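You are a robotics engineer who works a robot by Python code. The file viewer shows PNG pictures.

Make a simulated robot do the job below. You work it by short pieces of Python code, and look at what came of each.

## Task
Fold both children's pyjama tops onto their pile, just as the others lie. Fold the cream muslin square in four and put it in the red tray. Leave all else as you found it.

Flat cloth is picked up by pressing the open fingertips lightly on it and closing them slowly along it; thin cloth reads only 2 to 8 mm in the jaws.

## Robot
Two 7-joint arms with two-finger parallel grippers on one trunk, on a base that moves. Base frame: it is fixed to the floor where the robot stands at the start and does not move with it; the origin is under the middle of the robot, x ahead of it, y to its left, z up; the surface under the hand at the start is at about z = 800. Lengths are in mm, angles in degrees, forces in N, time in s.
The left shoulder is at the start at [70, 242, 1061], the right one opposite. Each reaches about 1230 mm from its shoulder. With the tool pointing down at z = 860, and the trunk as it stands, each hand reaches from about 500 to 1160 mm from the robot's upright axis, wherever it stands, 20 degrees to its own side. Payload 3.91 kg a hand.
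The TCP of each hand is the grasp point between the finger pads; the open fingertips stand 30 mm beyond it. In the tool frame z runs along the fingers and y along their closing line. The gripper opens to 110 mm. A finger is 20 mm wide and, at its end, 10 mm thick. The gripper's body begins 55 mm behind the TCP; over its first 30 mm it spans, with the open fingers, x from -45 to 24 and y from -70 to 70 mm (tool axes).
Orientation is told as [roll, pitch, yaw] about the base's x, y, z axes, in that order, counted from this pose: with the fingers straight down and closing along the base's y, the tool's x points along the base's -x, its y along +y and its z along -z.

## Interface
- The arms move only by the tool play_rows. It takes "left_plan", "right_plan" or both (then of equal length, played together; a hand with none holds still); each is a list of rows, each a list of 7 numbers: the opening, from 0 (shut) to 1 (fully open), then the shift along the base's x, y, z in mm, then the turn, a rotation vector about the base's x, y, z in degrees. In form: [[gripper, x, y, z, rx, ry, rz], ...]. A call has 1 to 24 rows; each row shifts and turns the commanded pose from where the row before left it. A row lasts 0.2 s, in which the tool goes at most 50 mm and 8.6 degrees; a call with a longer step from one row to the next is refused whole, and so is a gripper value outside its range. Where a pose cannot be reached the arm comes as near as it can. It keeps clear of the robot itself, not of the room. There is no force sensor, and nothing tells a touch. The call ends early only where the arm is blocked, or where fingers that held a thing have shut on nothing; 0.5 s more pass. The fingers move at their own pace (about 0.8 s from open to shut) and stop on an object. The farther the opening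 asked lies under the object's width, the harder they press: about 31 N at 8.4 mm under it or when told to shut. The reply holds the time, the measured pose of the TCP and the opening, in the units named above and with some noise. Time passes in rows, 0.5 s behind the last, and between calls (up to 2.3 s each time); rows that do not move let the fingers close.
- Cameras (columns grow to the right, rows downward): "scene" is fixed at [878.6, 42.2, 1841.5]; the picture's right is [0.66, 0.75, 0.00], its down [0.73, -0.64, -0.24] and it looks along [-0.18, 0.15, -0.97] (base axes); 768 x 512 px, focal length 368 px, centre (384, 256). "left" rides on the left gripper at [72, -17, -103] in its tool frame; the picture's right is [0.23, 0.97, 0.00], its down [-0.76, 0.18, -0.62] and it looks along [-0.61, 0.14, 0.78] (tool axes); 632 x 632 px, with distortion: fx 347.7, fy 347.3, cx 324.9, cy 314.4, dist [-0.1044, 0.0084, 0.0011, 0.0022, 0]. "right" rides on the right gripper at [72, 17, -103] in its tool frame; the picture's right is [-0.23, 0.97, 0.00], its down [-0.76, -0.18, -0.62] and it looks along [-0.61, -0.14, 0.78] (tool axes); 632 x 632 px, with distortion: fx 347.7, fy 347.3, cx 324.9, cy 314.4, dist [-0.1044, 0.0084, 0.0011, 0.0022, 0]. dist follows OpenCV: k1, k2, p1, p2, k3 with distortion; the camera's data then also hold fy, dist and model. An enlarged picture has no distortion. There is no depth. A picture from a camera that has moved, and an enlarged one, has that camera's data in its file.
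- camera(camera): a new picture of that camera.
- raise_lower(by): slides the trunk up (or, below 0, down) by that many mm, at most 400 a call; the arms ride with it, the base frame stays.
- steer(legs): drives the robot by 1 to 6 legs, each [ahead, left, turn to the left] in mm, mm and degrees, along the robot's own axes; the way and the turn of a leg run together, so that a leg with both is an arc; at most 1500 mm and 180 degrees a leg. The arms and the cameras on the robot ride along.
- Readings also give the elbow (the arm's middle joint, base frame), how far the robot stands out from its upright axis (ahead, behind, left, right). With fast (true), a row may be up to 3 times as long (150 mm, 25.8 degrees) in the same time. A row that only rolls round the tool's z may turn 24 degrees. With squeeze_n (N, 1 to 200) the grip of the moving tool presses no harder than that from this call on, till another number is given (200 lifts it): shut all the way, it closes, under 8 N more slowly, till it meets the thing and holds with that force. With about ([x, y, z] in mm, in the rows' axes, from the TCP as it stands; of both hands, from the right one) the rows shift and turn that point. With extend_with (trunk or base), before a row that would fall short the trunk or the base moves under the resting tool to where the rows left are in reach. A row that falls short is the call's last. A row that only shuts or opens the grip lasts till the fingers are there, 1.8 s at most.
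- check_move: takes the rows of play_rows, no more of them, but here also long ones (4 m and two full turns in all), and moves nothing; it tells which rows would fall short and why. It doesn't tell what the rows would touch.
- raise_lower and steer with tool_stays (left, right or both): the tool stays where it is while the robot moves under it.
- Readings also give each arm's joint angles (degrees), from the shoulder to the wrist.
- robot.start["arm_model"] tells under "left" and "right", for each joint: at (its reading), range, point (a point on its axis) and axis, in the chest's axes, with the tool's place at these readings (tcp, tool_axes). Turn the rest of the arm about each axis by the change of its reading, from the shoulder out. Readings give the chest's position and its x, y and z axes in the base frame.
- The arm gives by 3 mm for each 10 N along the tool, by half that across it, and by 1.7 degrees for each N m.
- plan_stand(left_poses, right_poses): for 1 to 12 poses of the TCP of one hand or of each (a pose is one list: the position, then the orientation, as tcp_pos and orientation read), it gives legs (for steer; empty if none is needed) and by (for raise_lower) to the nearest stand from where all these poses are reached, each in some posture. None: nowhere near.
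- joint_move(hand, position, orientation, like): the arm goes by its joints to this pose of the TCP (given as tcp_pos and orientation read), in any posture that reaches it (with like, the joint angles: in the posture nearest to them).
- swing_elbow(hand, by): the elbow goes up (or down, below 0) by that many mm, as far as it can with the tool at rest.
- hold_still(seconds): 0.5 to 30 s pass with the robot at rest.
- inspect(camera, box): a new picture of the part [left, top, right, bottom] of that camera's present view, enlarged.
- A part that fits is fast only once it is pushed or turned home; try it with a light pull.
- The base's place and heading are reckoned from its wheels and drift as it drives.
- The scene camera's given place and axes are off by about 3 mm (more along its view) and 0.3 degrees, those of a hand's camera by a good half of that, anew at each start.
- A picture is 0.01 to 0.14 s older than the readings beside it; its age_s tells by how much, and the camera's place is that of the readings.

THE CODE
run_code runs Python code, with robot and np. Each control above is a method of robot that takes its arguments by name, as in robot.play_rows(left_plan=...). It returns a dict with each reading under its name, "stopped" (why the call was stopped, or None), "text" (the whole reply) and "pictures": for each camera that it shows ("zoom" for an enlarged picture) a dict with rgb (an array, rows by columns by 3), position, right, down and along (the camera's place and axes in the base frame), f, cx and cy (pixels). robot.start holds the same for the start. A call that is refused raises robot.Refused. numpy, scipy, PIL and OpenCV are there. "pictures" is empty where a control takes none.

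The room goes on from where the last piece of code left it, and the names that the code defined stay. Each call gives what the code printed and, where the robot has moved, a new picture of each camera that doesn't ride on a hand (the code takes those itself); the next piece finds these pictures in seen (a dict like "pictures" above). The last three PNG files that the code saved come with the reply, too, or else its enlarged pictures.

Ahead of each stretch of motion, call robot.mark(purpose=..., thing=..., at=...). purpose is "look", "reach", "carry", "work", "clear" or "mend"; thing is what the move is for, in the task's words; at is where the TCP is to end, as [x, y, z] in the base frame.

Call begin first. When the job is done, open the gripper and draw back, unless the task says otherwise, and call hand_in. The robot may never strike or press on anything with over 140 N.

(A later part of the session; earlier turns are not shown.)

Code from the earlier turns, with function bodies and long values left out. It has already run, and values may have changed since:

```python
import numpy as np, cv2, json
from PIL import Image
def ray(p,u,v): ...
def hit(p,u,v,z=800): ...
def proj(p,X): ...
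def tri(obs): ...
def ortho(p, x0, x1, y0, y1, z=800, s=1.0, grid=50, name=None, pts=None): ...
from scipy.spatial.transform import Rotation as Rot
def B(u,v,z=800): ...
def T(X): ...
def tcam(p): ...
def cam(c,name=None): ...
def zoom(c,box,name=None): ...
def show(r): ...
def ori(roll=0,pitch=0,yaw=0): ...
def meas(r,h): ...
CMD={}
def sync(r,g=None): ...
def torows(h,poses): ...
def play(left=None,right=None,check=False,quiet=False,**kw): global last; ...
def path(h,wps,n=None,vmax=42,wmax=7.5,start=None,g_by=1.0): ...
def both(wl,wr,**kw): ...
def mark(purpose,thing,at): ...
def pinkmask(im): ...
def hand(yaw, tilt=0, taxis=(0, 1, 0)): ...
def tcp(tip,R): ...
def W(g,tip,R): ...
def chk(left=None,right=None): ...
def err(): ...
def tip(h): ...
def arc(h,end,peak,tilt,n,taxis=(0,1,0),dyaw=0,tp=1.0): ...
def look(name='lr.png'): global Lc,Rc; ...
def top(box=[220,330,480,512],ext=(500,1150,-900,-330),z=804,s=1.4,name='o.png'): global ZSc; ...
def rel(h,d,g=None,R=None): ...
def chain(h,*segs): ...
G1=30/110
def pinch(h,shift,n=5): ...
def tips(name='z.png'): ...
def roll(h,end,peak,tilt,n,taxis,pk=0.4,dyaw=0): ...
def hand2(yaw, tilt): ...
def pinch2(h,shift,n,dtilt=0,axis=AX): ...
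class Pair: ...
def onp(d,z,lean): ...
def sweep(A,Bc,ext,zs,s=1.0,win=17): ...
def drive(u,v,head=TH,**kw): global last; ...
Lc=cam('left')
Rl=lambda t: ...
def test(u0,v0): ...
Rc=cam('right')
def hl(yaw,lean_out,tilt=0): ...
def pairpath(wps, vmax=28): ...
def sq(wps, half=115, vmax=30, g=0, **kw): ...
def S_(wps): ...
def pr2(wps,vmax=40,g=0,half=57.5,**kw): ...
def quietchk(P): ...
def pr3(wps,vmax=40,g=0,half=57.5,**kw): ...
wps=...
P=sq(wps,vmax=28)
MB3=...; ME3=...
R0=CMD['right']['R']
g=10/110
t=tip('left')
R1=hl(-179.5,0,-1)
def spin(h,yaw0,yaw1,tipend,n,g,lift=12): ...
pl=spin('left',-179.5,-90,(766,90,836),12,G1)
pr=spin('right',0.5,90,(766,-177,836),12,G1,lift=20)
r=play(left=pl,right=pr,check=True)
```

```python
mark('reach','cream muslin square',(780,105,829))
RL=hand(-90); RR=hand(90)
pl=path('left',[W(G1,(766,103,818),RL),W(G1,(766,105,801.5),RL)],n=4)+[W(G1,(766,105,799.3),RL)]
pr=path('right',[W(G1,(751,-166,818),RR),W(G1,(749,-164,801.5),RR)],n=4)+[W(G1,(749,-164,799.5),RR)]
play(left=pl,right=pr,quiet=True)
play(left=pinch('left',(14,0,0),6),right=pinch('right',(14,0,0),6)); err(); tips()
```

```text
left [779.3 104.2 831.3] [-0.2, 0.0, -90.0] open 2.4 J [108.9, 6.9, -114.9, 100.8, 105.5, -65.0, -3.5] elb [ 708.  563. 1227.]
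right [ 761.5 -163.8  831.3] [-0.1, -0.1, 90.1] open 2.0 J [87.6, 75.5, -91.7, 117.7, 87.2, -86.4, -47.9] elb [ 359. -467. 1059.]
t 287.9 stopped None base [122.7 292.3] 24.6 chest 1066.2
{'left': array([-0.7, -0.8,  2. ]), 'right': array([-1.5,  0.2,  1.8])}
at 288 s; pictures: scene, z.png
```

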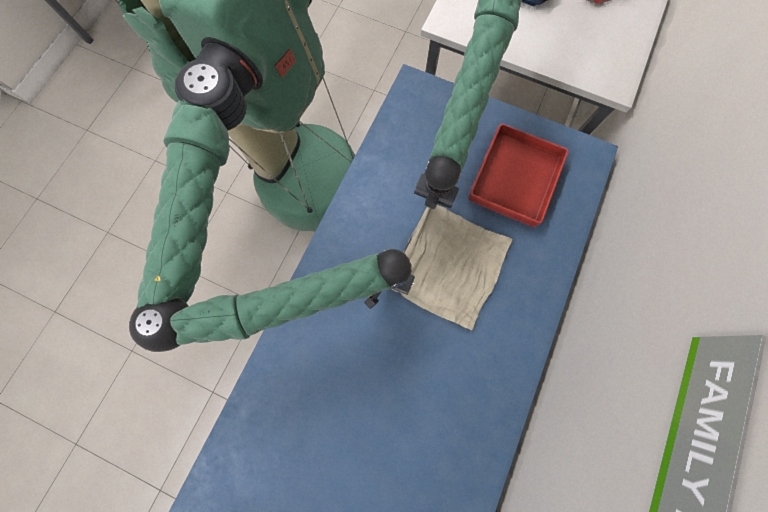

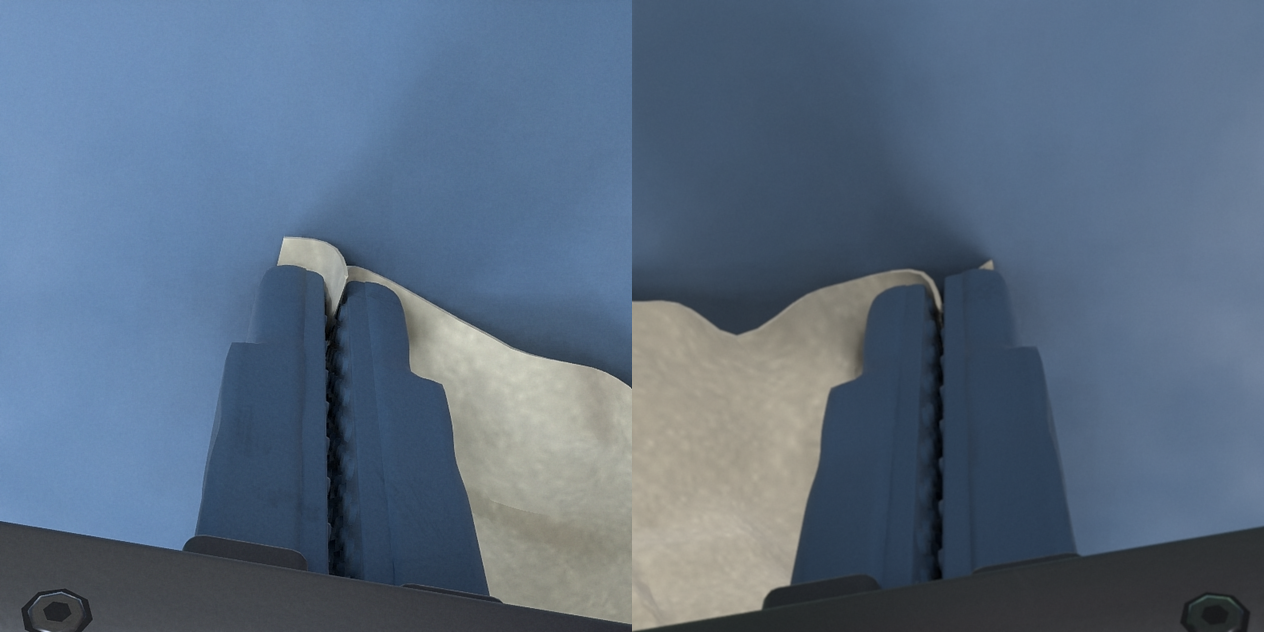

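```python
mark('work','cream muslin square',(995,94,836))
wl=[W(0,(792,104,830),RL),W(0,(850,101,868),RL),W(0,(920,97,866),RL),W(0,(965,95,838),RL)]
wr=[W(0,(776,-164,830),RR),W(0,(836,-168,868),RR),W(0,(908,-172,866),RR),W(0,(953,-174,838),RR)]
P=both(wl,wr,vmax=24)
r=play(**P,check=True)
if 'every row' in r['text']:
    play(**P); err(); look()
    a=ortho(Lc,900,1070,0,150,z=801.5,s=4,grid=10); b=ortho(Rc,900,1070,-240,-90,z=801.5,s=4,grid=10)
    Image.fromarray(np.hstack([a,b])).save('o2.png')
    top(MB3,ME3,z=801,s=2)
```

```text
left 12 max step 22.2 0.0
right 12 max step 22.5 0.0
every row is in reach
left [964.9  94.4 867.3] [-0.2, 0.0, -90.1] open 2.4 J [105.0, 2.6, -112.8, 73.5, 111.1, -73.6, -25.1] elb [ 718.  523. 1193.]
right [ 952.5 -173.9  867.4] [-0.1, -0.1, 90.1] open 2.0 J [91.3, 59.4, -91.5, 91.1, 90.2, -89.0, -58.6] elb [ 496. -399. 1072.]
t 291.1 stopped None base [122.7 292.3] 24.6 chest 1065.3
{'left': array([-0.1, -0.6, -0.7]), 'right': array([-0.5,  0.1, -0.6])}
at 291 s; pictures: scene, lr.png, o2.png, o.png
```

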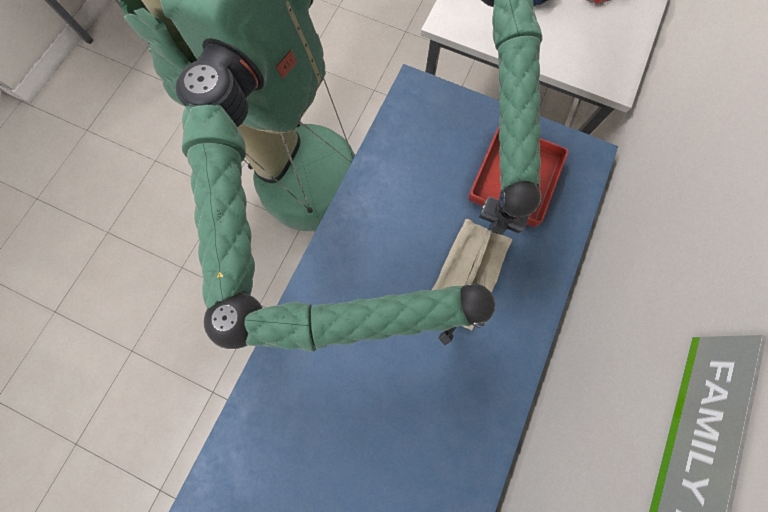

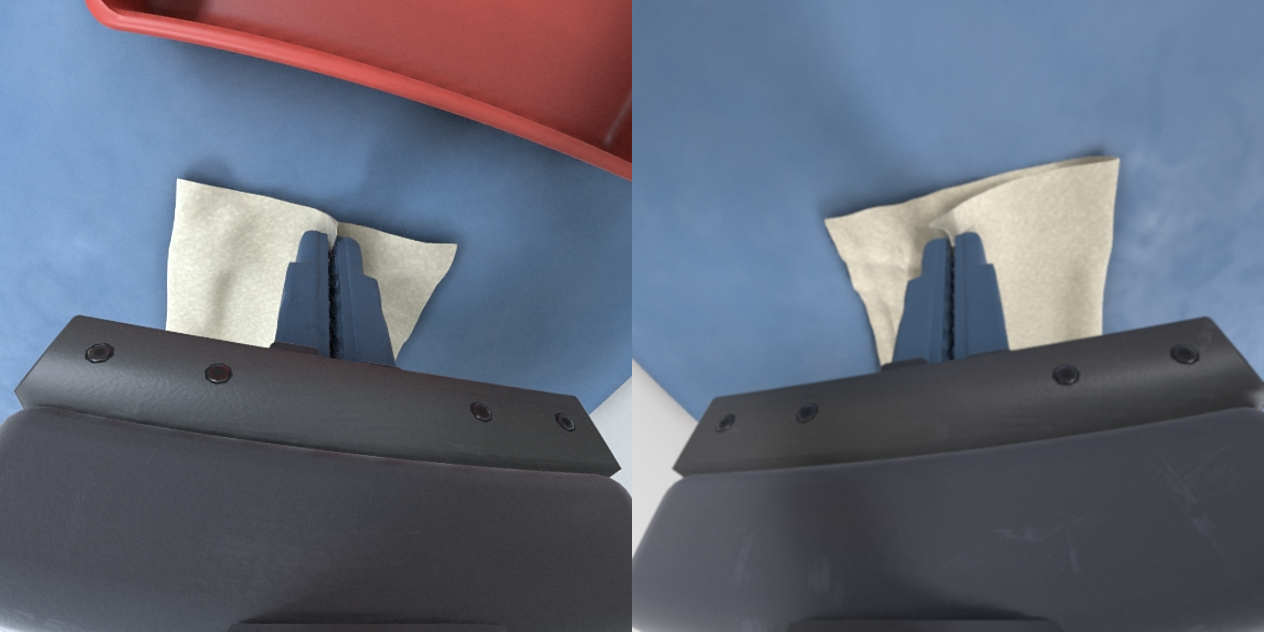

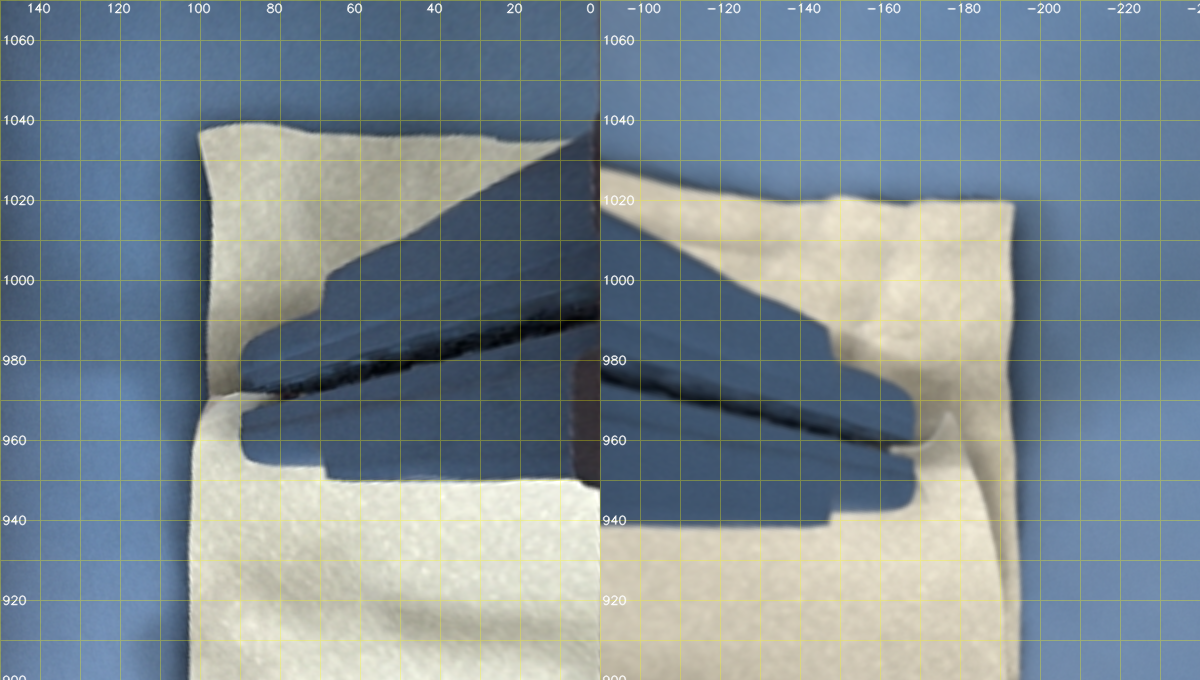

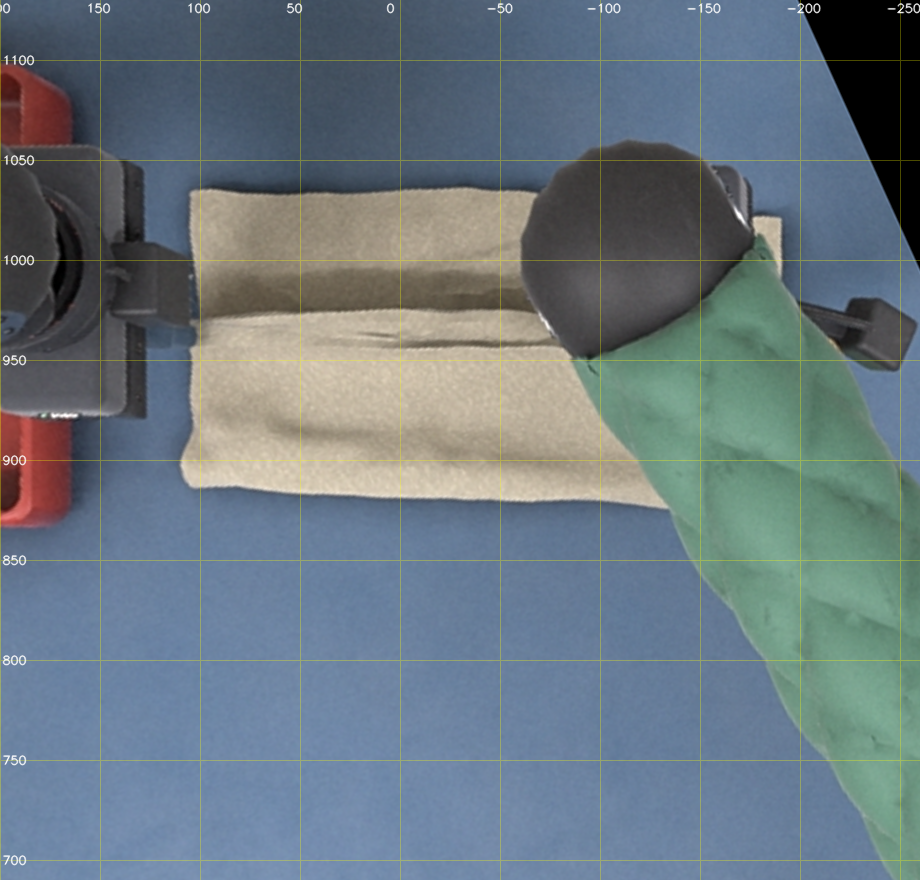

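```python
def slideout(h,t,d,R,g=11/110,L=48,zup=20):
    t=np.array(t,float); d=np.array(d,float)
    seq=[(1,0),(3,0),(11,0),(22,0),(34,-0.3),(L-2,0),(L+7,6),(L+10,zup)]
    return [W(g,t+d*s+[0,0,z],R) for s,z in seq]
tl=np.array([996,88,805.2]); tr=np.array([978,-181,805.2])
pl=path('left',[W(0,(986,90,818),RL),W(0,tl,RL)],n=4); pr=path('right',[W(0,(970,-179,818),RR),W(0,tr,RR)],n=4)
pl+=slideout('left',tl,(1,0,0),RL); pr+=slideout('right',tr,(1,0,0),RR)
r=play(left=pl,right=pr,check=True)
if 'every row' in r['text']:
    play(left=pl,right=pr); err(); look()
    a=ortho(Lc,860,1070,0,150,z=802.5,s=4,grid=10); b=ortho(Rc,860,1070,-240,-90,z=802.5,s=4,grid=10)
    Image.fromarray(np.hstack([a,b])).save('o2.png')
    top(MB3,(830,1130,-260,200),z=802,s=2.4)
```

```text
left 12 max step 19.6 0.0
right 12 max step 18.0 0.0
every row is in reach
left [1054.3   87.1  854.4] [-0.2, 0.0, -90.1] open 10.9 J [100.1, -3.3, -112.1, 54.3, 111.6, -77.6, -36.6] elb [ 723.  466. 1147.]
right [1035.7 -182.1  854.8] [0.1, -0.3, 90.1] open 10.9 J [90.1, 51.5, -91.1, 76.3, 90.1, -88.5, -65.4] elb [ 554. -353. 1066.]
t 299.2 stopped None base [122.7 292.3] 24.6 chest 1065.5
{'left': array([ 0.3, -0.9, -0.8]), 'right': array([-0.3, -1.1, -0.4])}
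at 299 s; pictures: scene, lr.png, o2.png, o.png
```

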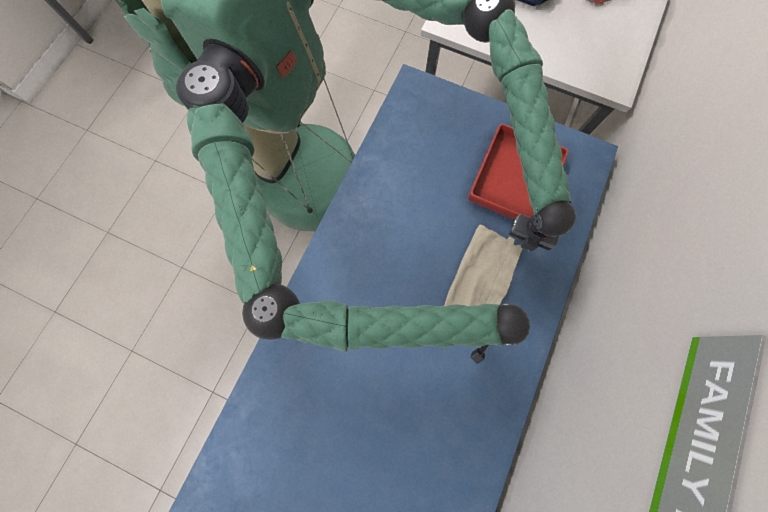

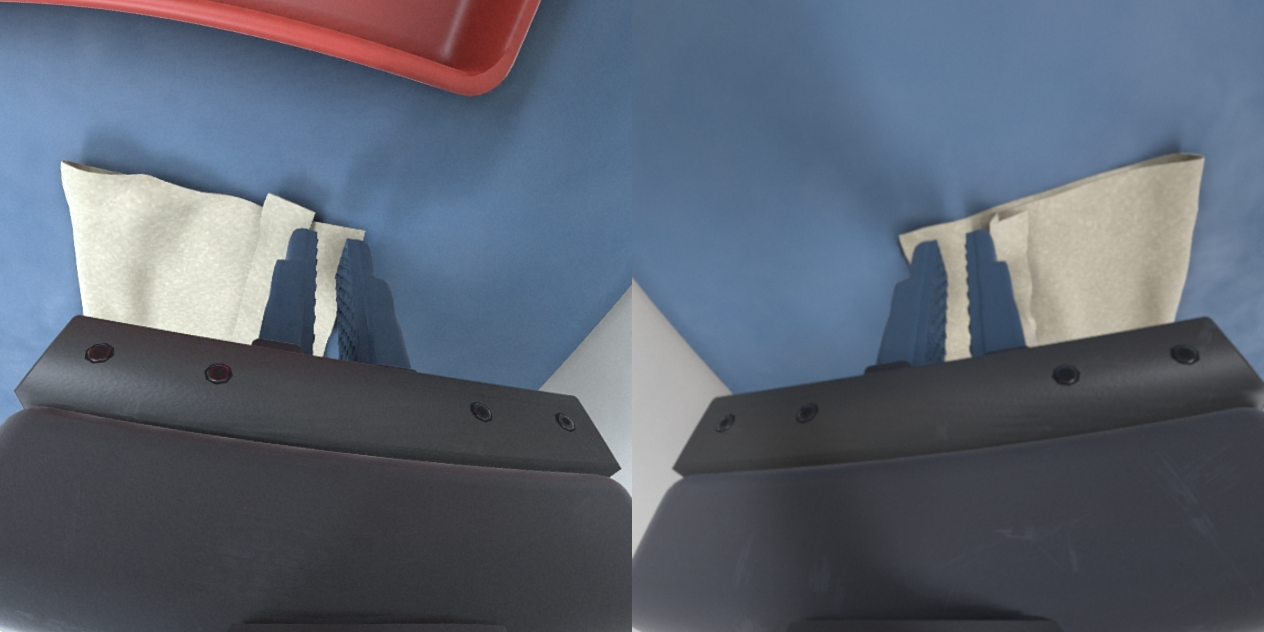

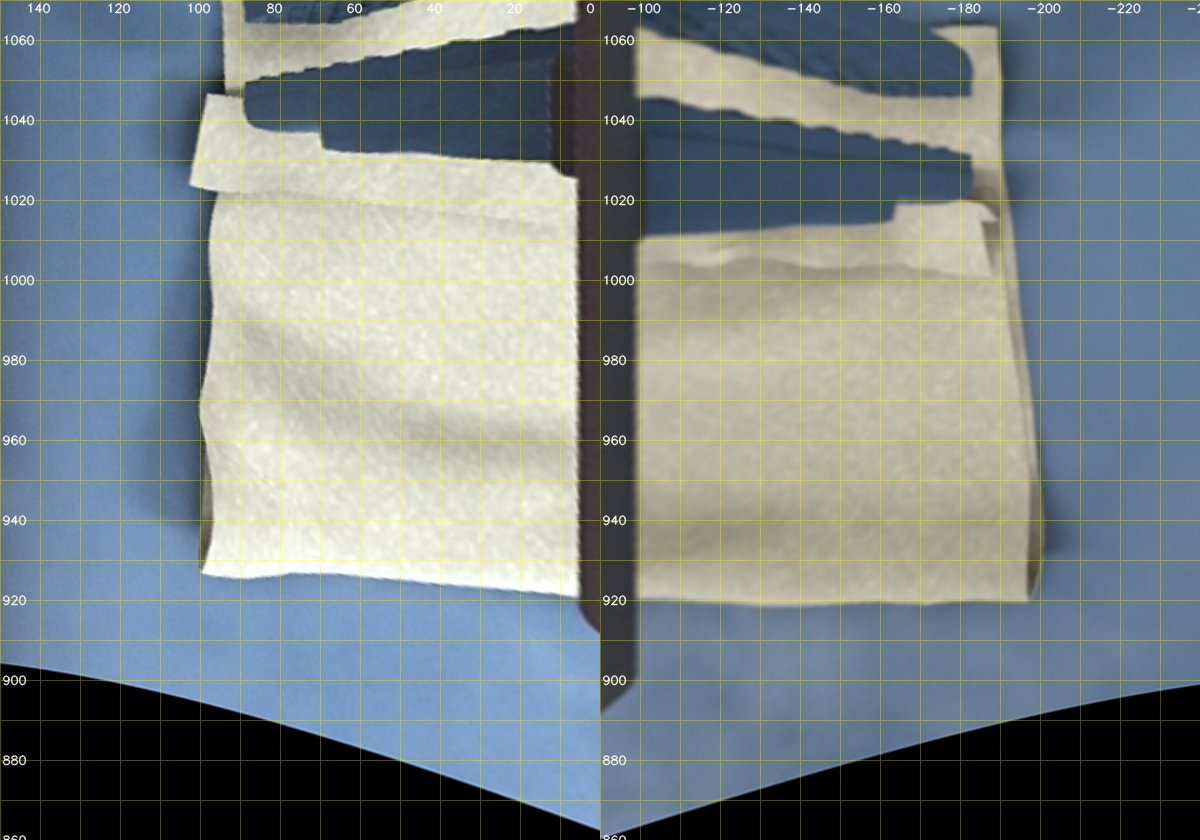

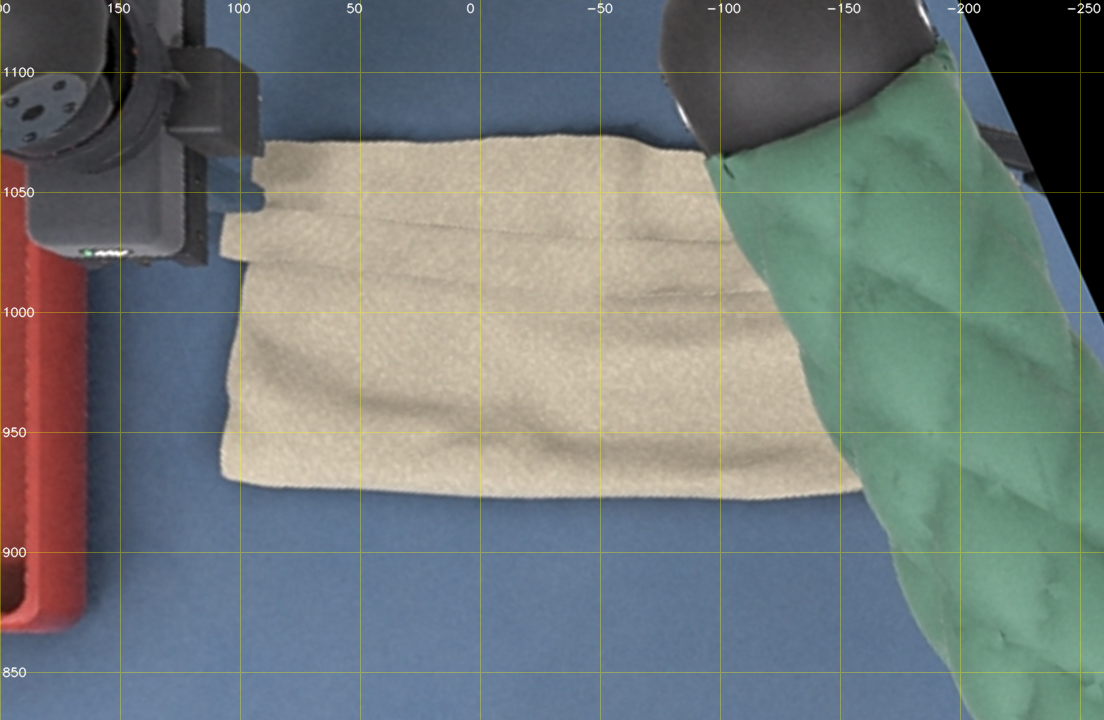

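```python
def brush(h,inner,d,R,wend=66,w0=5,step=11,th=1.6,up=22):
    e=np.array([d[0]*np.cos(np.radians(th)),d[1]*np.cos(np.radians(th)),np.sin(np.radians(th))]); inner=np.array(inner,float)
    ws=np.linspace(w0,wend,int(np.ceil((wend-w0)/step))+1)[1:]
    out=[W(w/110,inner+e*w/2,R) for w in ws]
    out+=[out[-1]]
    c=inner+e*wend/2
    out+=[W(wend/110,c+[0,0,6],R),W(wend/110,c+[0,0,up],R)]
    return out
mark('work','cream muslin square',(1038,84,833))
BL=hand(-90,-1.6); BR=hand(90,-1.6); g0=5/110
il=np.array([1003,84,800.8]); ir=np.array([981,-172,800.8])
pl=path('left',[W(g0,(1025,85,826),BL),W(g0,il+[2.5,0,12],BL),W(g0,il+[2.5,0,2],BL)],n=5)+[W(g0,il+[2.5,0,0],BL)]
pr=path('right',[W(g0,(1004,-176,826),BR),W(g0,ir+[2.5,0,12],BR),W(g0,ir+[2.5,0,2],BR)],n=5)+[W(g0,ir+[2.5,0,0],BR)]
r=play(left=pl,right=pr,check=True)
if 'every row' in r['text']:
    play(left=pl,right=pr); err(); tips()
```

```text
left 6 max step 19.5 1.1
right 6 max step 20.8 1.1
every row is in reach
left [1004.5   82.9  832. ] [1.4, 0.1, -89.8] open 3.7 J [101.7, -0.6, -113.6, 65.5, 109.4, -73.0, -28.5] elb [ 722.  492. 1157.]
right [ 982.6 -172.9  832. ] [-1.5, -0.1, 90.0] open 3.7 J [89.9, 56.7, -92.9, 86.7, 88.9, -85.3, -60.1] elb [ 516. -385. 1059.]
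t 301.1 stopped None base [122.6 292.4] 24.6 chest 1061.4
{'left': array([-0.2, -1.1,  1.2]), 'right': array([-0.1, -0.9,  1.2])}
at 301 s; pictures: scene, z.png
```

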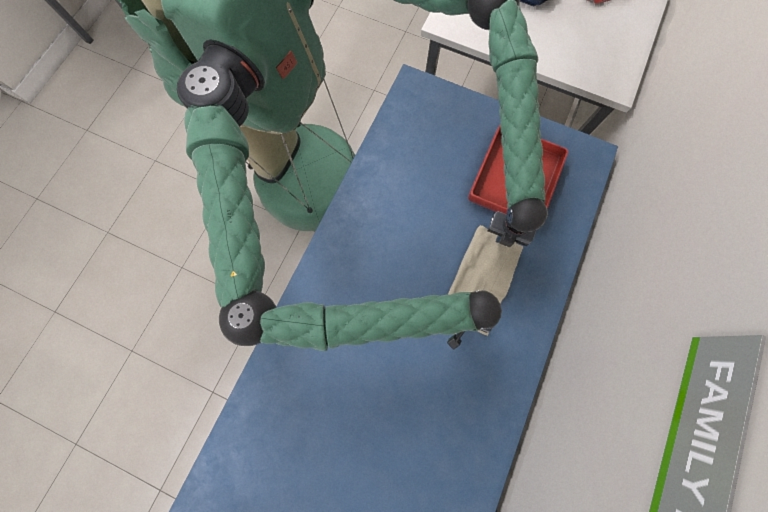

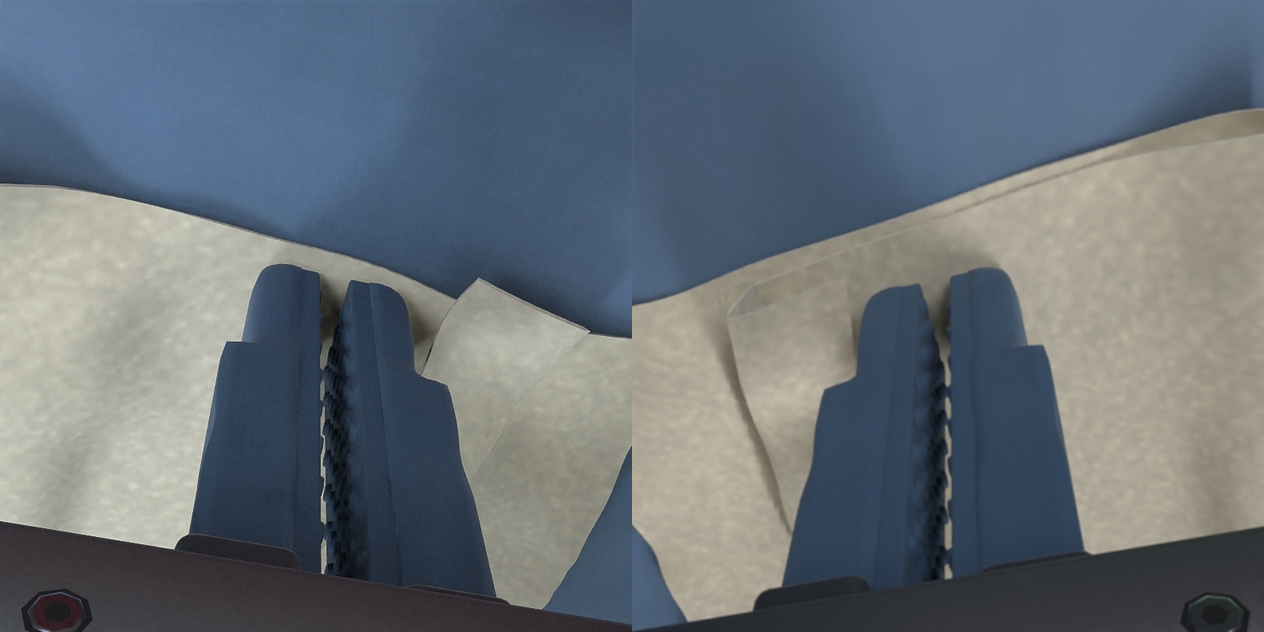

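```python
pl=brush('left',il,(1,0),BL,wend=72,up=30); pr=brush('right',ir,(1,0),BR,wend=72,up=30)
play(left=pl,right=pr); err(); look()
a=ortho(Lc,890,1100,0,150,z=802.5,s=4,grid=10); b=ortho(Rc,890,1100,-240,-90,z=802.5,s=4,grid=10)
Image.fromarray(np.hstack([a,b])).save('o2.png')
top(MB3,(830,1130,-260,200),z=802,s=2.4)
```

```text
left [1037.    83.1  860.9] [1.6, -0.1, -89.8] open 71.7 J [102.0, -2.1, -113.0, 59.4, 111.0, -75.2, -32.8] elb [ 721.  477. 1163.]
right [1015.3 -172.6  861.2] [-1.7, -0.3, 89.8] open 72.8 J [90.8, 53.8, -91.4, 81.5, 89.6, -87.2, -62.2] elb [ 538. -367. 1070.]
t 304.0 stopped None base [122.7 292.3] 24.6 chest 1064.8
{'left': array([-1.1, -0.9, -0.9]), 'right': array([-0.9, -0.6, -0.6])}
at 304 s; pictures: scene, lr.png, o2.png, o.png
```

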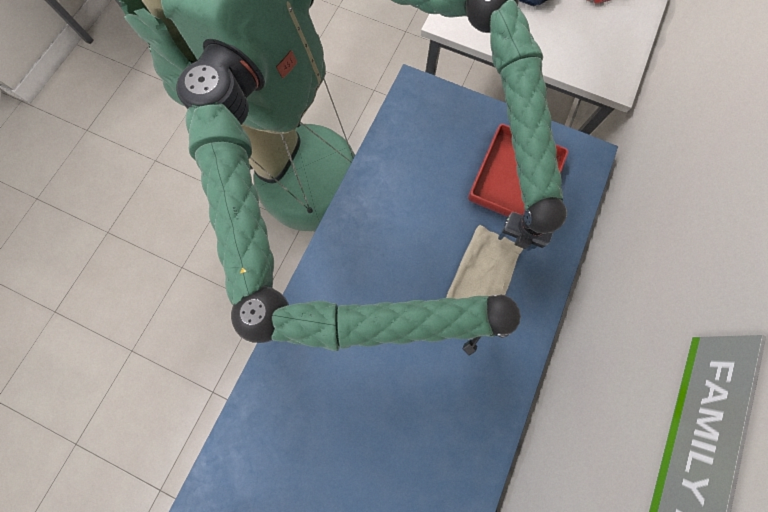

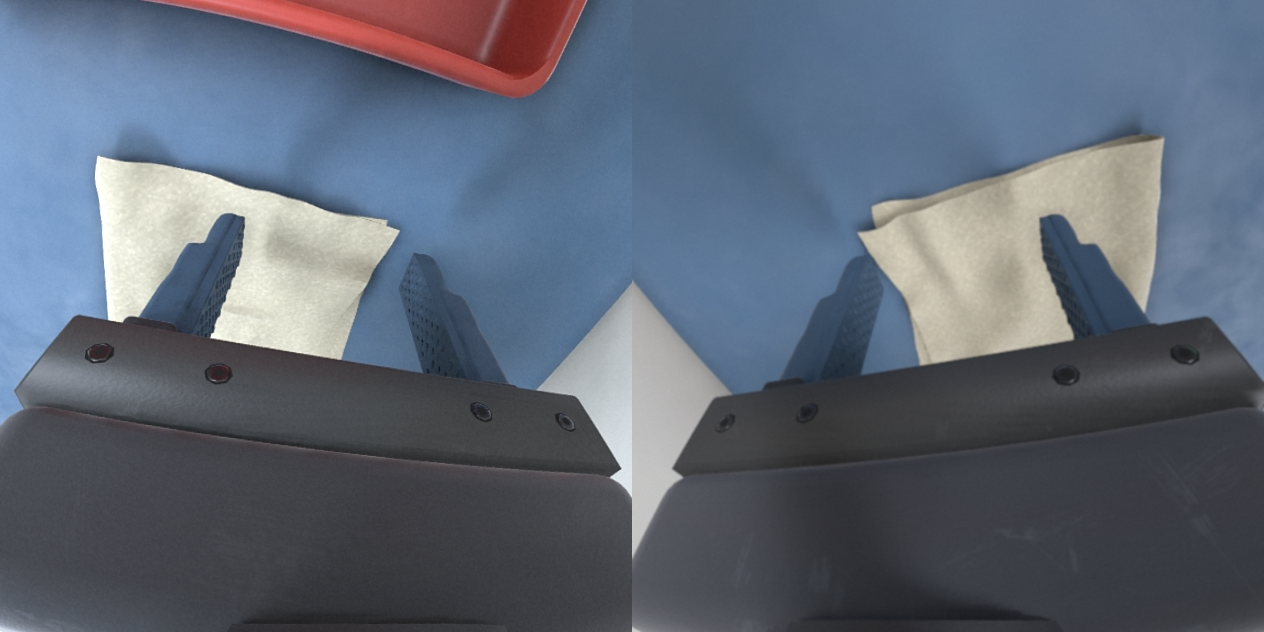

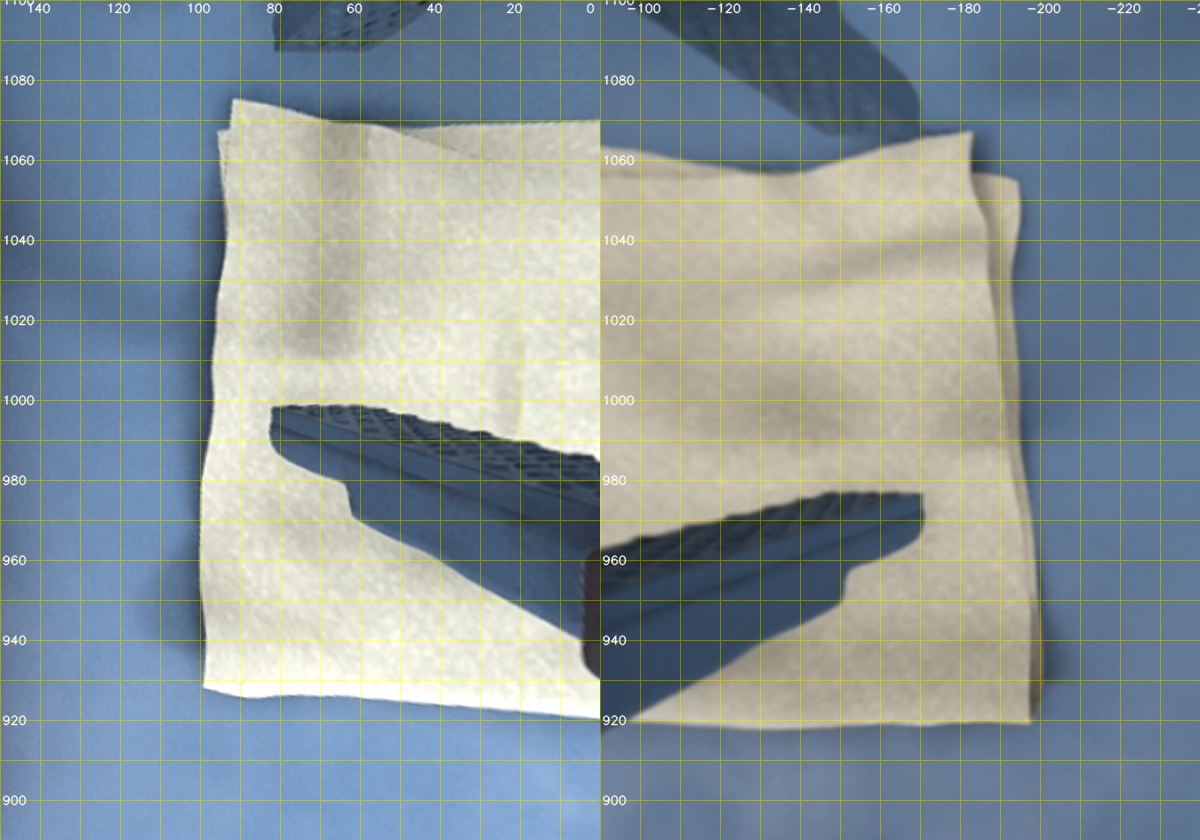

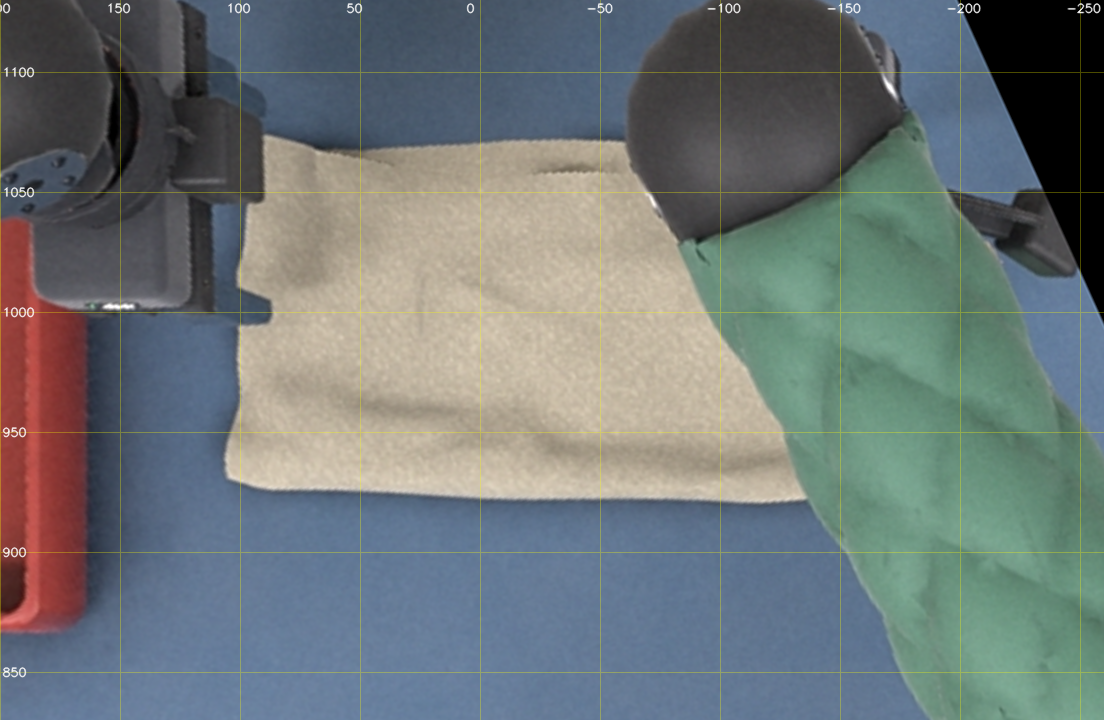

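```python
def spin2(h,Re,tipend,n,g,lift=12,rfrac=1.0):
    t0=tip(h); R0=CMD[h]['R']; out=[]
    k=np.arange(n)+0.5; w=np.minimum(1,np.minimum(k/1.2,(n-k)/1.5)); w=np.cumsum(w)/w.sum()
    rv=(Re*R0.inv()).as_rotvec()
    for s in w: out.append(W(CMD[h]['g']+(g-CMD[h]['g'])*s,t0+(np.array(tipend)-t0)*s+[0,0,lift*np.sin(np.pi*s)],Rot.from_rotvec(rv*s)*R0))
    return out
g=32/110
HL=hl(-179.5,3,0); HR=hl(0.5,-3,0)
pl=spin2('left',HL,(1055,71,822),12,g,lift=10); pr=spin2('right',HR,(940,77,822),13,g,lift=30)
r=play(left=pl,right=pr,check=True)
if 'every row' in r['text']:
    mark('reach','cream muslin square',(1055,57,830))
    play(left=pl,right=pr); err(); look()
    pts=lambda h:[(tip(h)[0]+du,tip(h)[1]+dv) for du in (-10,10) for dv in (-26,-16,16,26)]
    a=ortho(Lc,1000,1110,20,130,z=802.5,s=5,grid=10,pts=pts('left')); b=ortho(Rc,890,1000,20,130,z=802.5,s=5,grid=10,pts=pts('right'))
    Image.fromarray(np.hstack([a,b])).save('o2.png')
    top([400,100,600,350],(830,1130,-260,460),z=802,s=1.6)
```

```text
left 13 max step 4.3 8.3
right 13 max step 23.9 7.6
every row is in reach
left [1056.4   69.7  851.5] [-0.2, -2.9, -179.6] open 33.7 J [95.8, -5.4, -105.0, 48.7, 106.5, -83.6, -127.3] elb [ 724.  445. 1111.]
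right [938.5  76.4 851.9] [0.1, -2.9, 0.4] open 33.7 J [89.7, 44.7, -91.0, 99.7, 86.6, -86.9, 54.5] elb [ 599. -306. 1063.]
t 307.1 stopped None base [122.7 292.3] 24.6 chest 1065.5
{'left': array([-0.2, -1.3, -0.5]), 'right': array([ 0. , -0.6, -0.1])}
at 307 s; pictures: scene, lr.png, o2.png, o.png
```

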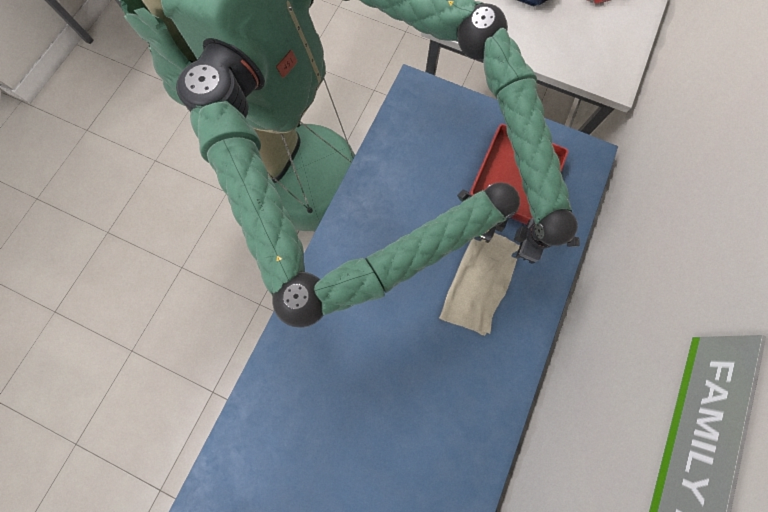

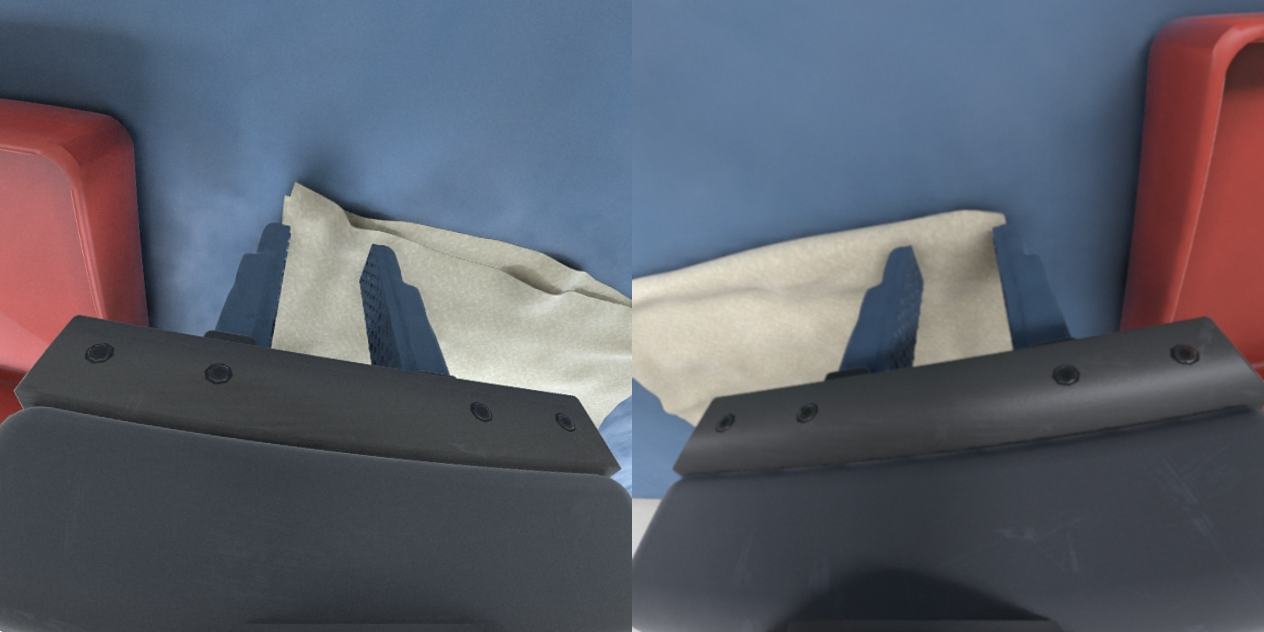

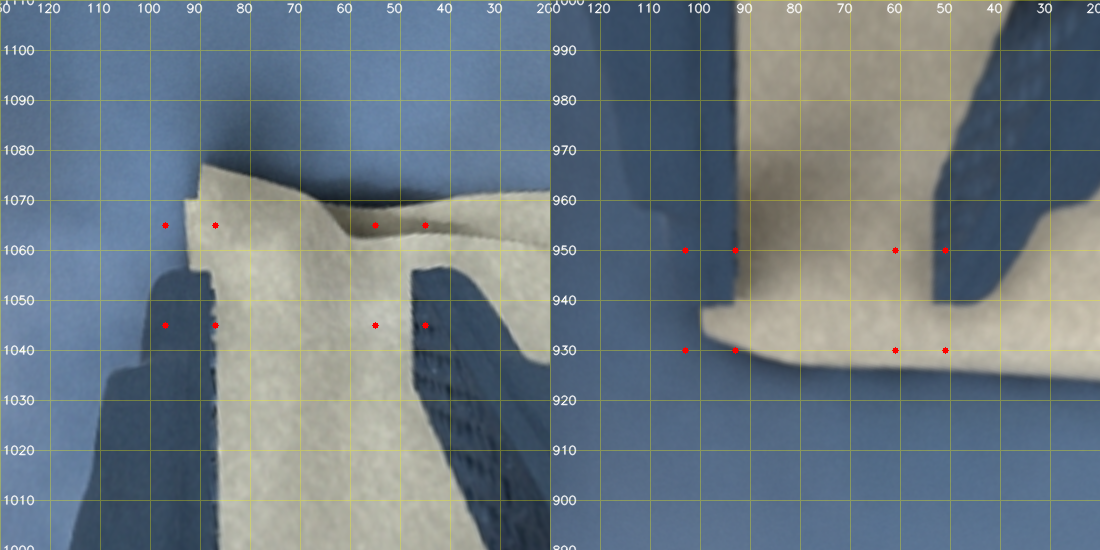

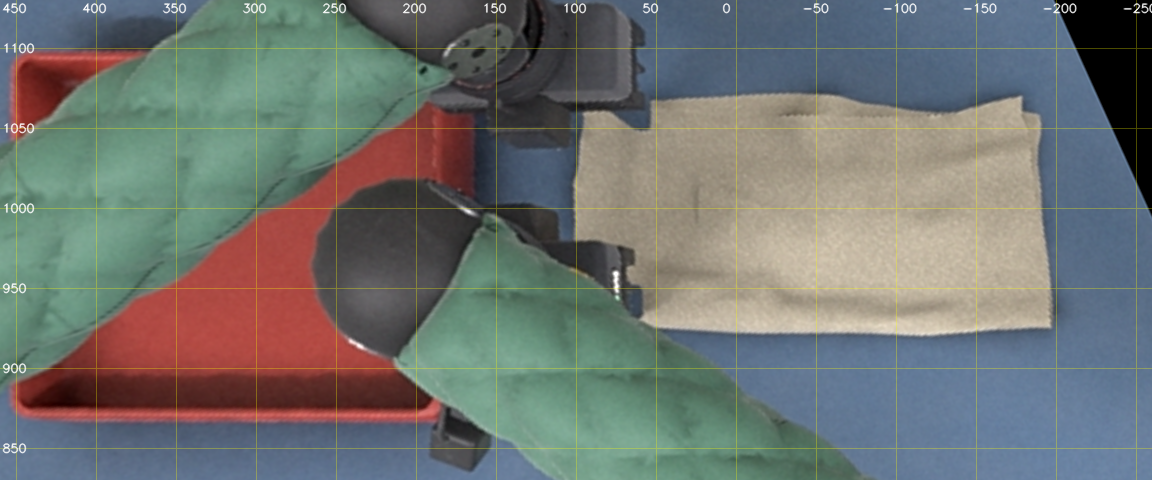

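```python
g=CMD['left']['g']
pl=[W(g,(1054,70.5,812),HL),W(g,(1053.5,70.5,803),HL),W(g,(1053.5,70.5,799.8),HL)]
pr=[W(g,(939.5,77,812),HR),W(g,(939,77,803),HR),W(g,(939,77,799.8),HR)]
r=play(left=pl,right=pr,check=True)
if 'every row' in r['text']:
    play(left=pl,right=pr,quiet=True); err()
    play(left=pinch('left',(0,-15,0),7),right=pinch('right',(0,-15,0),7)); err(); tips()
```

```text
left 3 max step 10.1 0.0
right 3 max step 10.0 0.0
every row is in reach
{'left': array([-0.7, -1.6,  2.3]), 'right': array([-0.9, -0.4,  2. ])}
left [1054.9   54.9  832. ] [-0.1, -2.8, -179.4] open 7.1 J [94.7, -7.4, -106.0, 46.4, 106.7, -82.6, -127.5] elb [ 721.  427. 1099.]
right [937.   61.9 831.8] [0.2, -3.1, 0.6] open 6.8 J [88.8, 45.9, -92.0, 99.8, 85.8, -85.1, 53.4] elb [ 591. -316. 1056.]
t 310.2 stopped None base [122.7 292.3] 24.6 chest 1064.7
{'left': array([-0.1, -0.6,  2.2]), 'right': array([-0.4, -0.1,  2. ])}
at 310 s; pictures: scene, z.png
```

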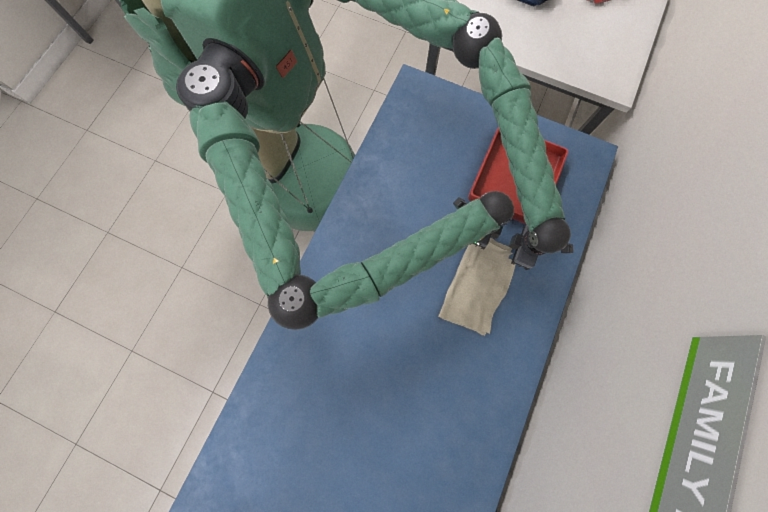

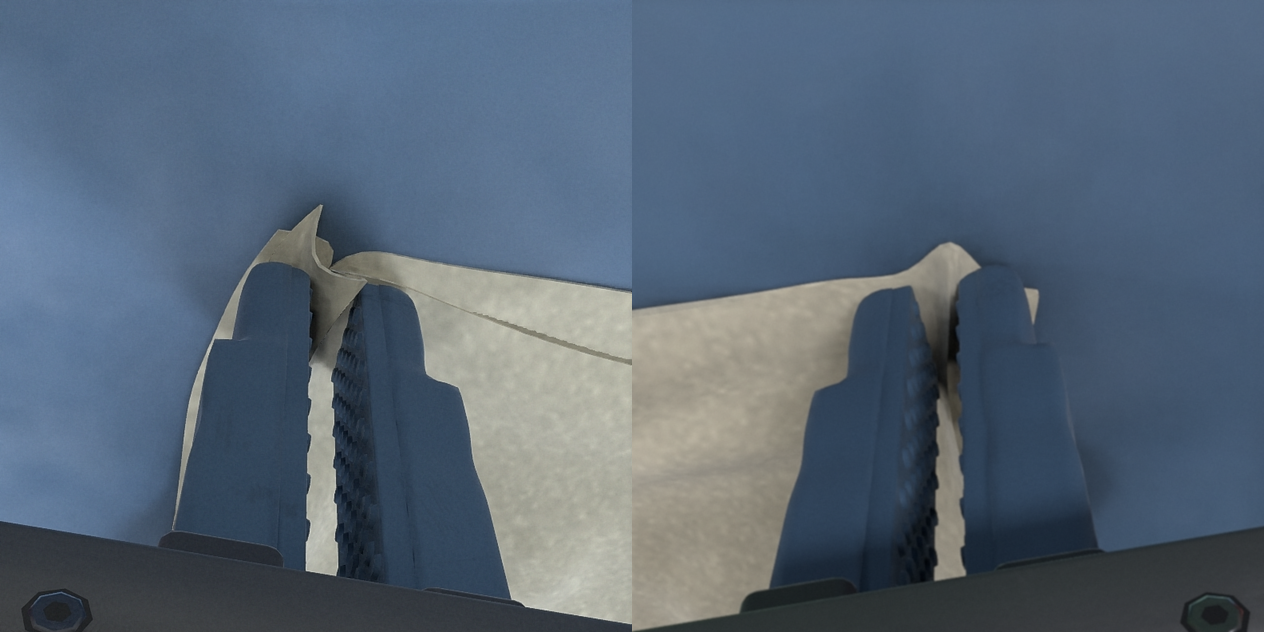

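```python
def pp(wps,vmax=28,**kw):
    m0=(tip('left')+tip('right'))/2; off={h:tip(h)-m0 for h in CMD}
    wl=[W(0,np.array(m,float)+off['left'],hl(-179.5,a,t)) for m,t,a,b in wps]
    wr=[W(0,np.array(m,float)+off['right'],hl(0.5,-b,t)) for m,t,a,b in wps]
    return both(wl,wr,vmax=vmax,**kw)
w1=[((993,66,825),-3,3,3),((984,105,866),-8,3,3)]
w2=[((974,200,876),-10,3,4),((973,340,876),-10,4,8),((975,440,874),-10,5,9)]
print(quietchk(pp(w1+w2)))
P=pp(w1,vmax=22)
mark('carry','cream muslin square',(976,440,904))
play(**P); err(); look(); tips()
```

```text
every row is in reach
STOPPED t: 311.8
left_tcp_pos: [907.8, 523.8, 890.5]
left_orientation: [7.5, -2.9, -155.3]
left_opening: 2.0
left_joint angles: [97.7, 2.1, -101.9, 58.9, 108.9, -79.2, -125.2]
left_elbow: [448.0, 772.0, 1133.0]
right_tcp_pos: [798.4, 480.2, 892.1]
right_orientation: [-7.6, -3.0, 25.6]
right_opening: 0.0
right_joint angles: [93.7, 41.1, -92.6, 101.1, 85.6, -94.1, 58.9]
right_elbow: [680.0, 3.0, 1095.0]
left joints allow a turn about the tool's z of: [40.0, -310.0]
right joints allow a turn about the tool's z of: [110.0, -230.0]
trunk travel left (down, up): [-514.0, 426.0]
robot x, y, heading: [-10.1, 316.8, 24.6]
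stands out: [1030.0, 270.0, 320.0, 660.0]
chest position: [0.9, 316.5, 1067.8]
chest axes: [[0.9102, 0.414, -0.0118], [-0.414, 0.9103, 0.0031], [0.012, 0.002, 0.9999]]
stopped in row 5 (right hand): the held thing left the tool; the commanded pose is now the measured one
left [1043.5   98.4  890.5] [7.5, -2.9, -179.9] open 2.0 J [97.7, 2.1, -101.9, 58.9, 108.9, -79.2, -125.2] elb [ 729.  515. 1133.]
right [925.8 104.3 892.1] [-7.6, -3.0, 1.0] open 0.0 J [93.7, 41.1, -92.6, 101.1, 85.6, -94.1, 58.9] elb [ 620. -280. 1095.]
t 311.8 stopped stopped in row 5 (right hand): the held thing left the tool; the commanded pose is now the measured one base [122.7 292.3] 24.6 chest 1067.8
{'left': array([0., 0., 0.]), 'right': array([0., 0., 0.])}
at 312 s; pictures: scene, lr.png, z.png
```

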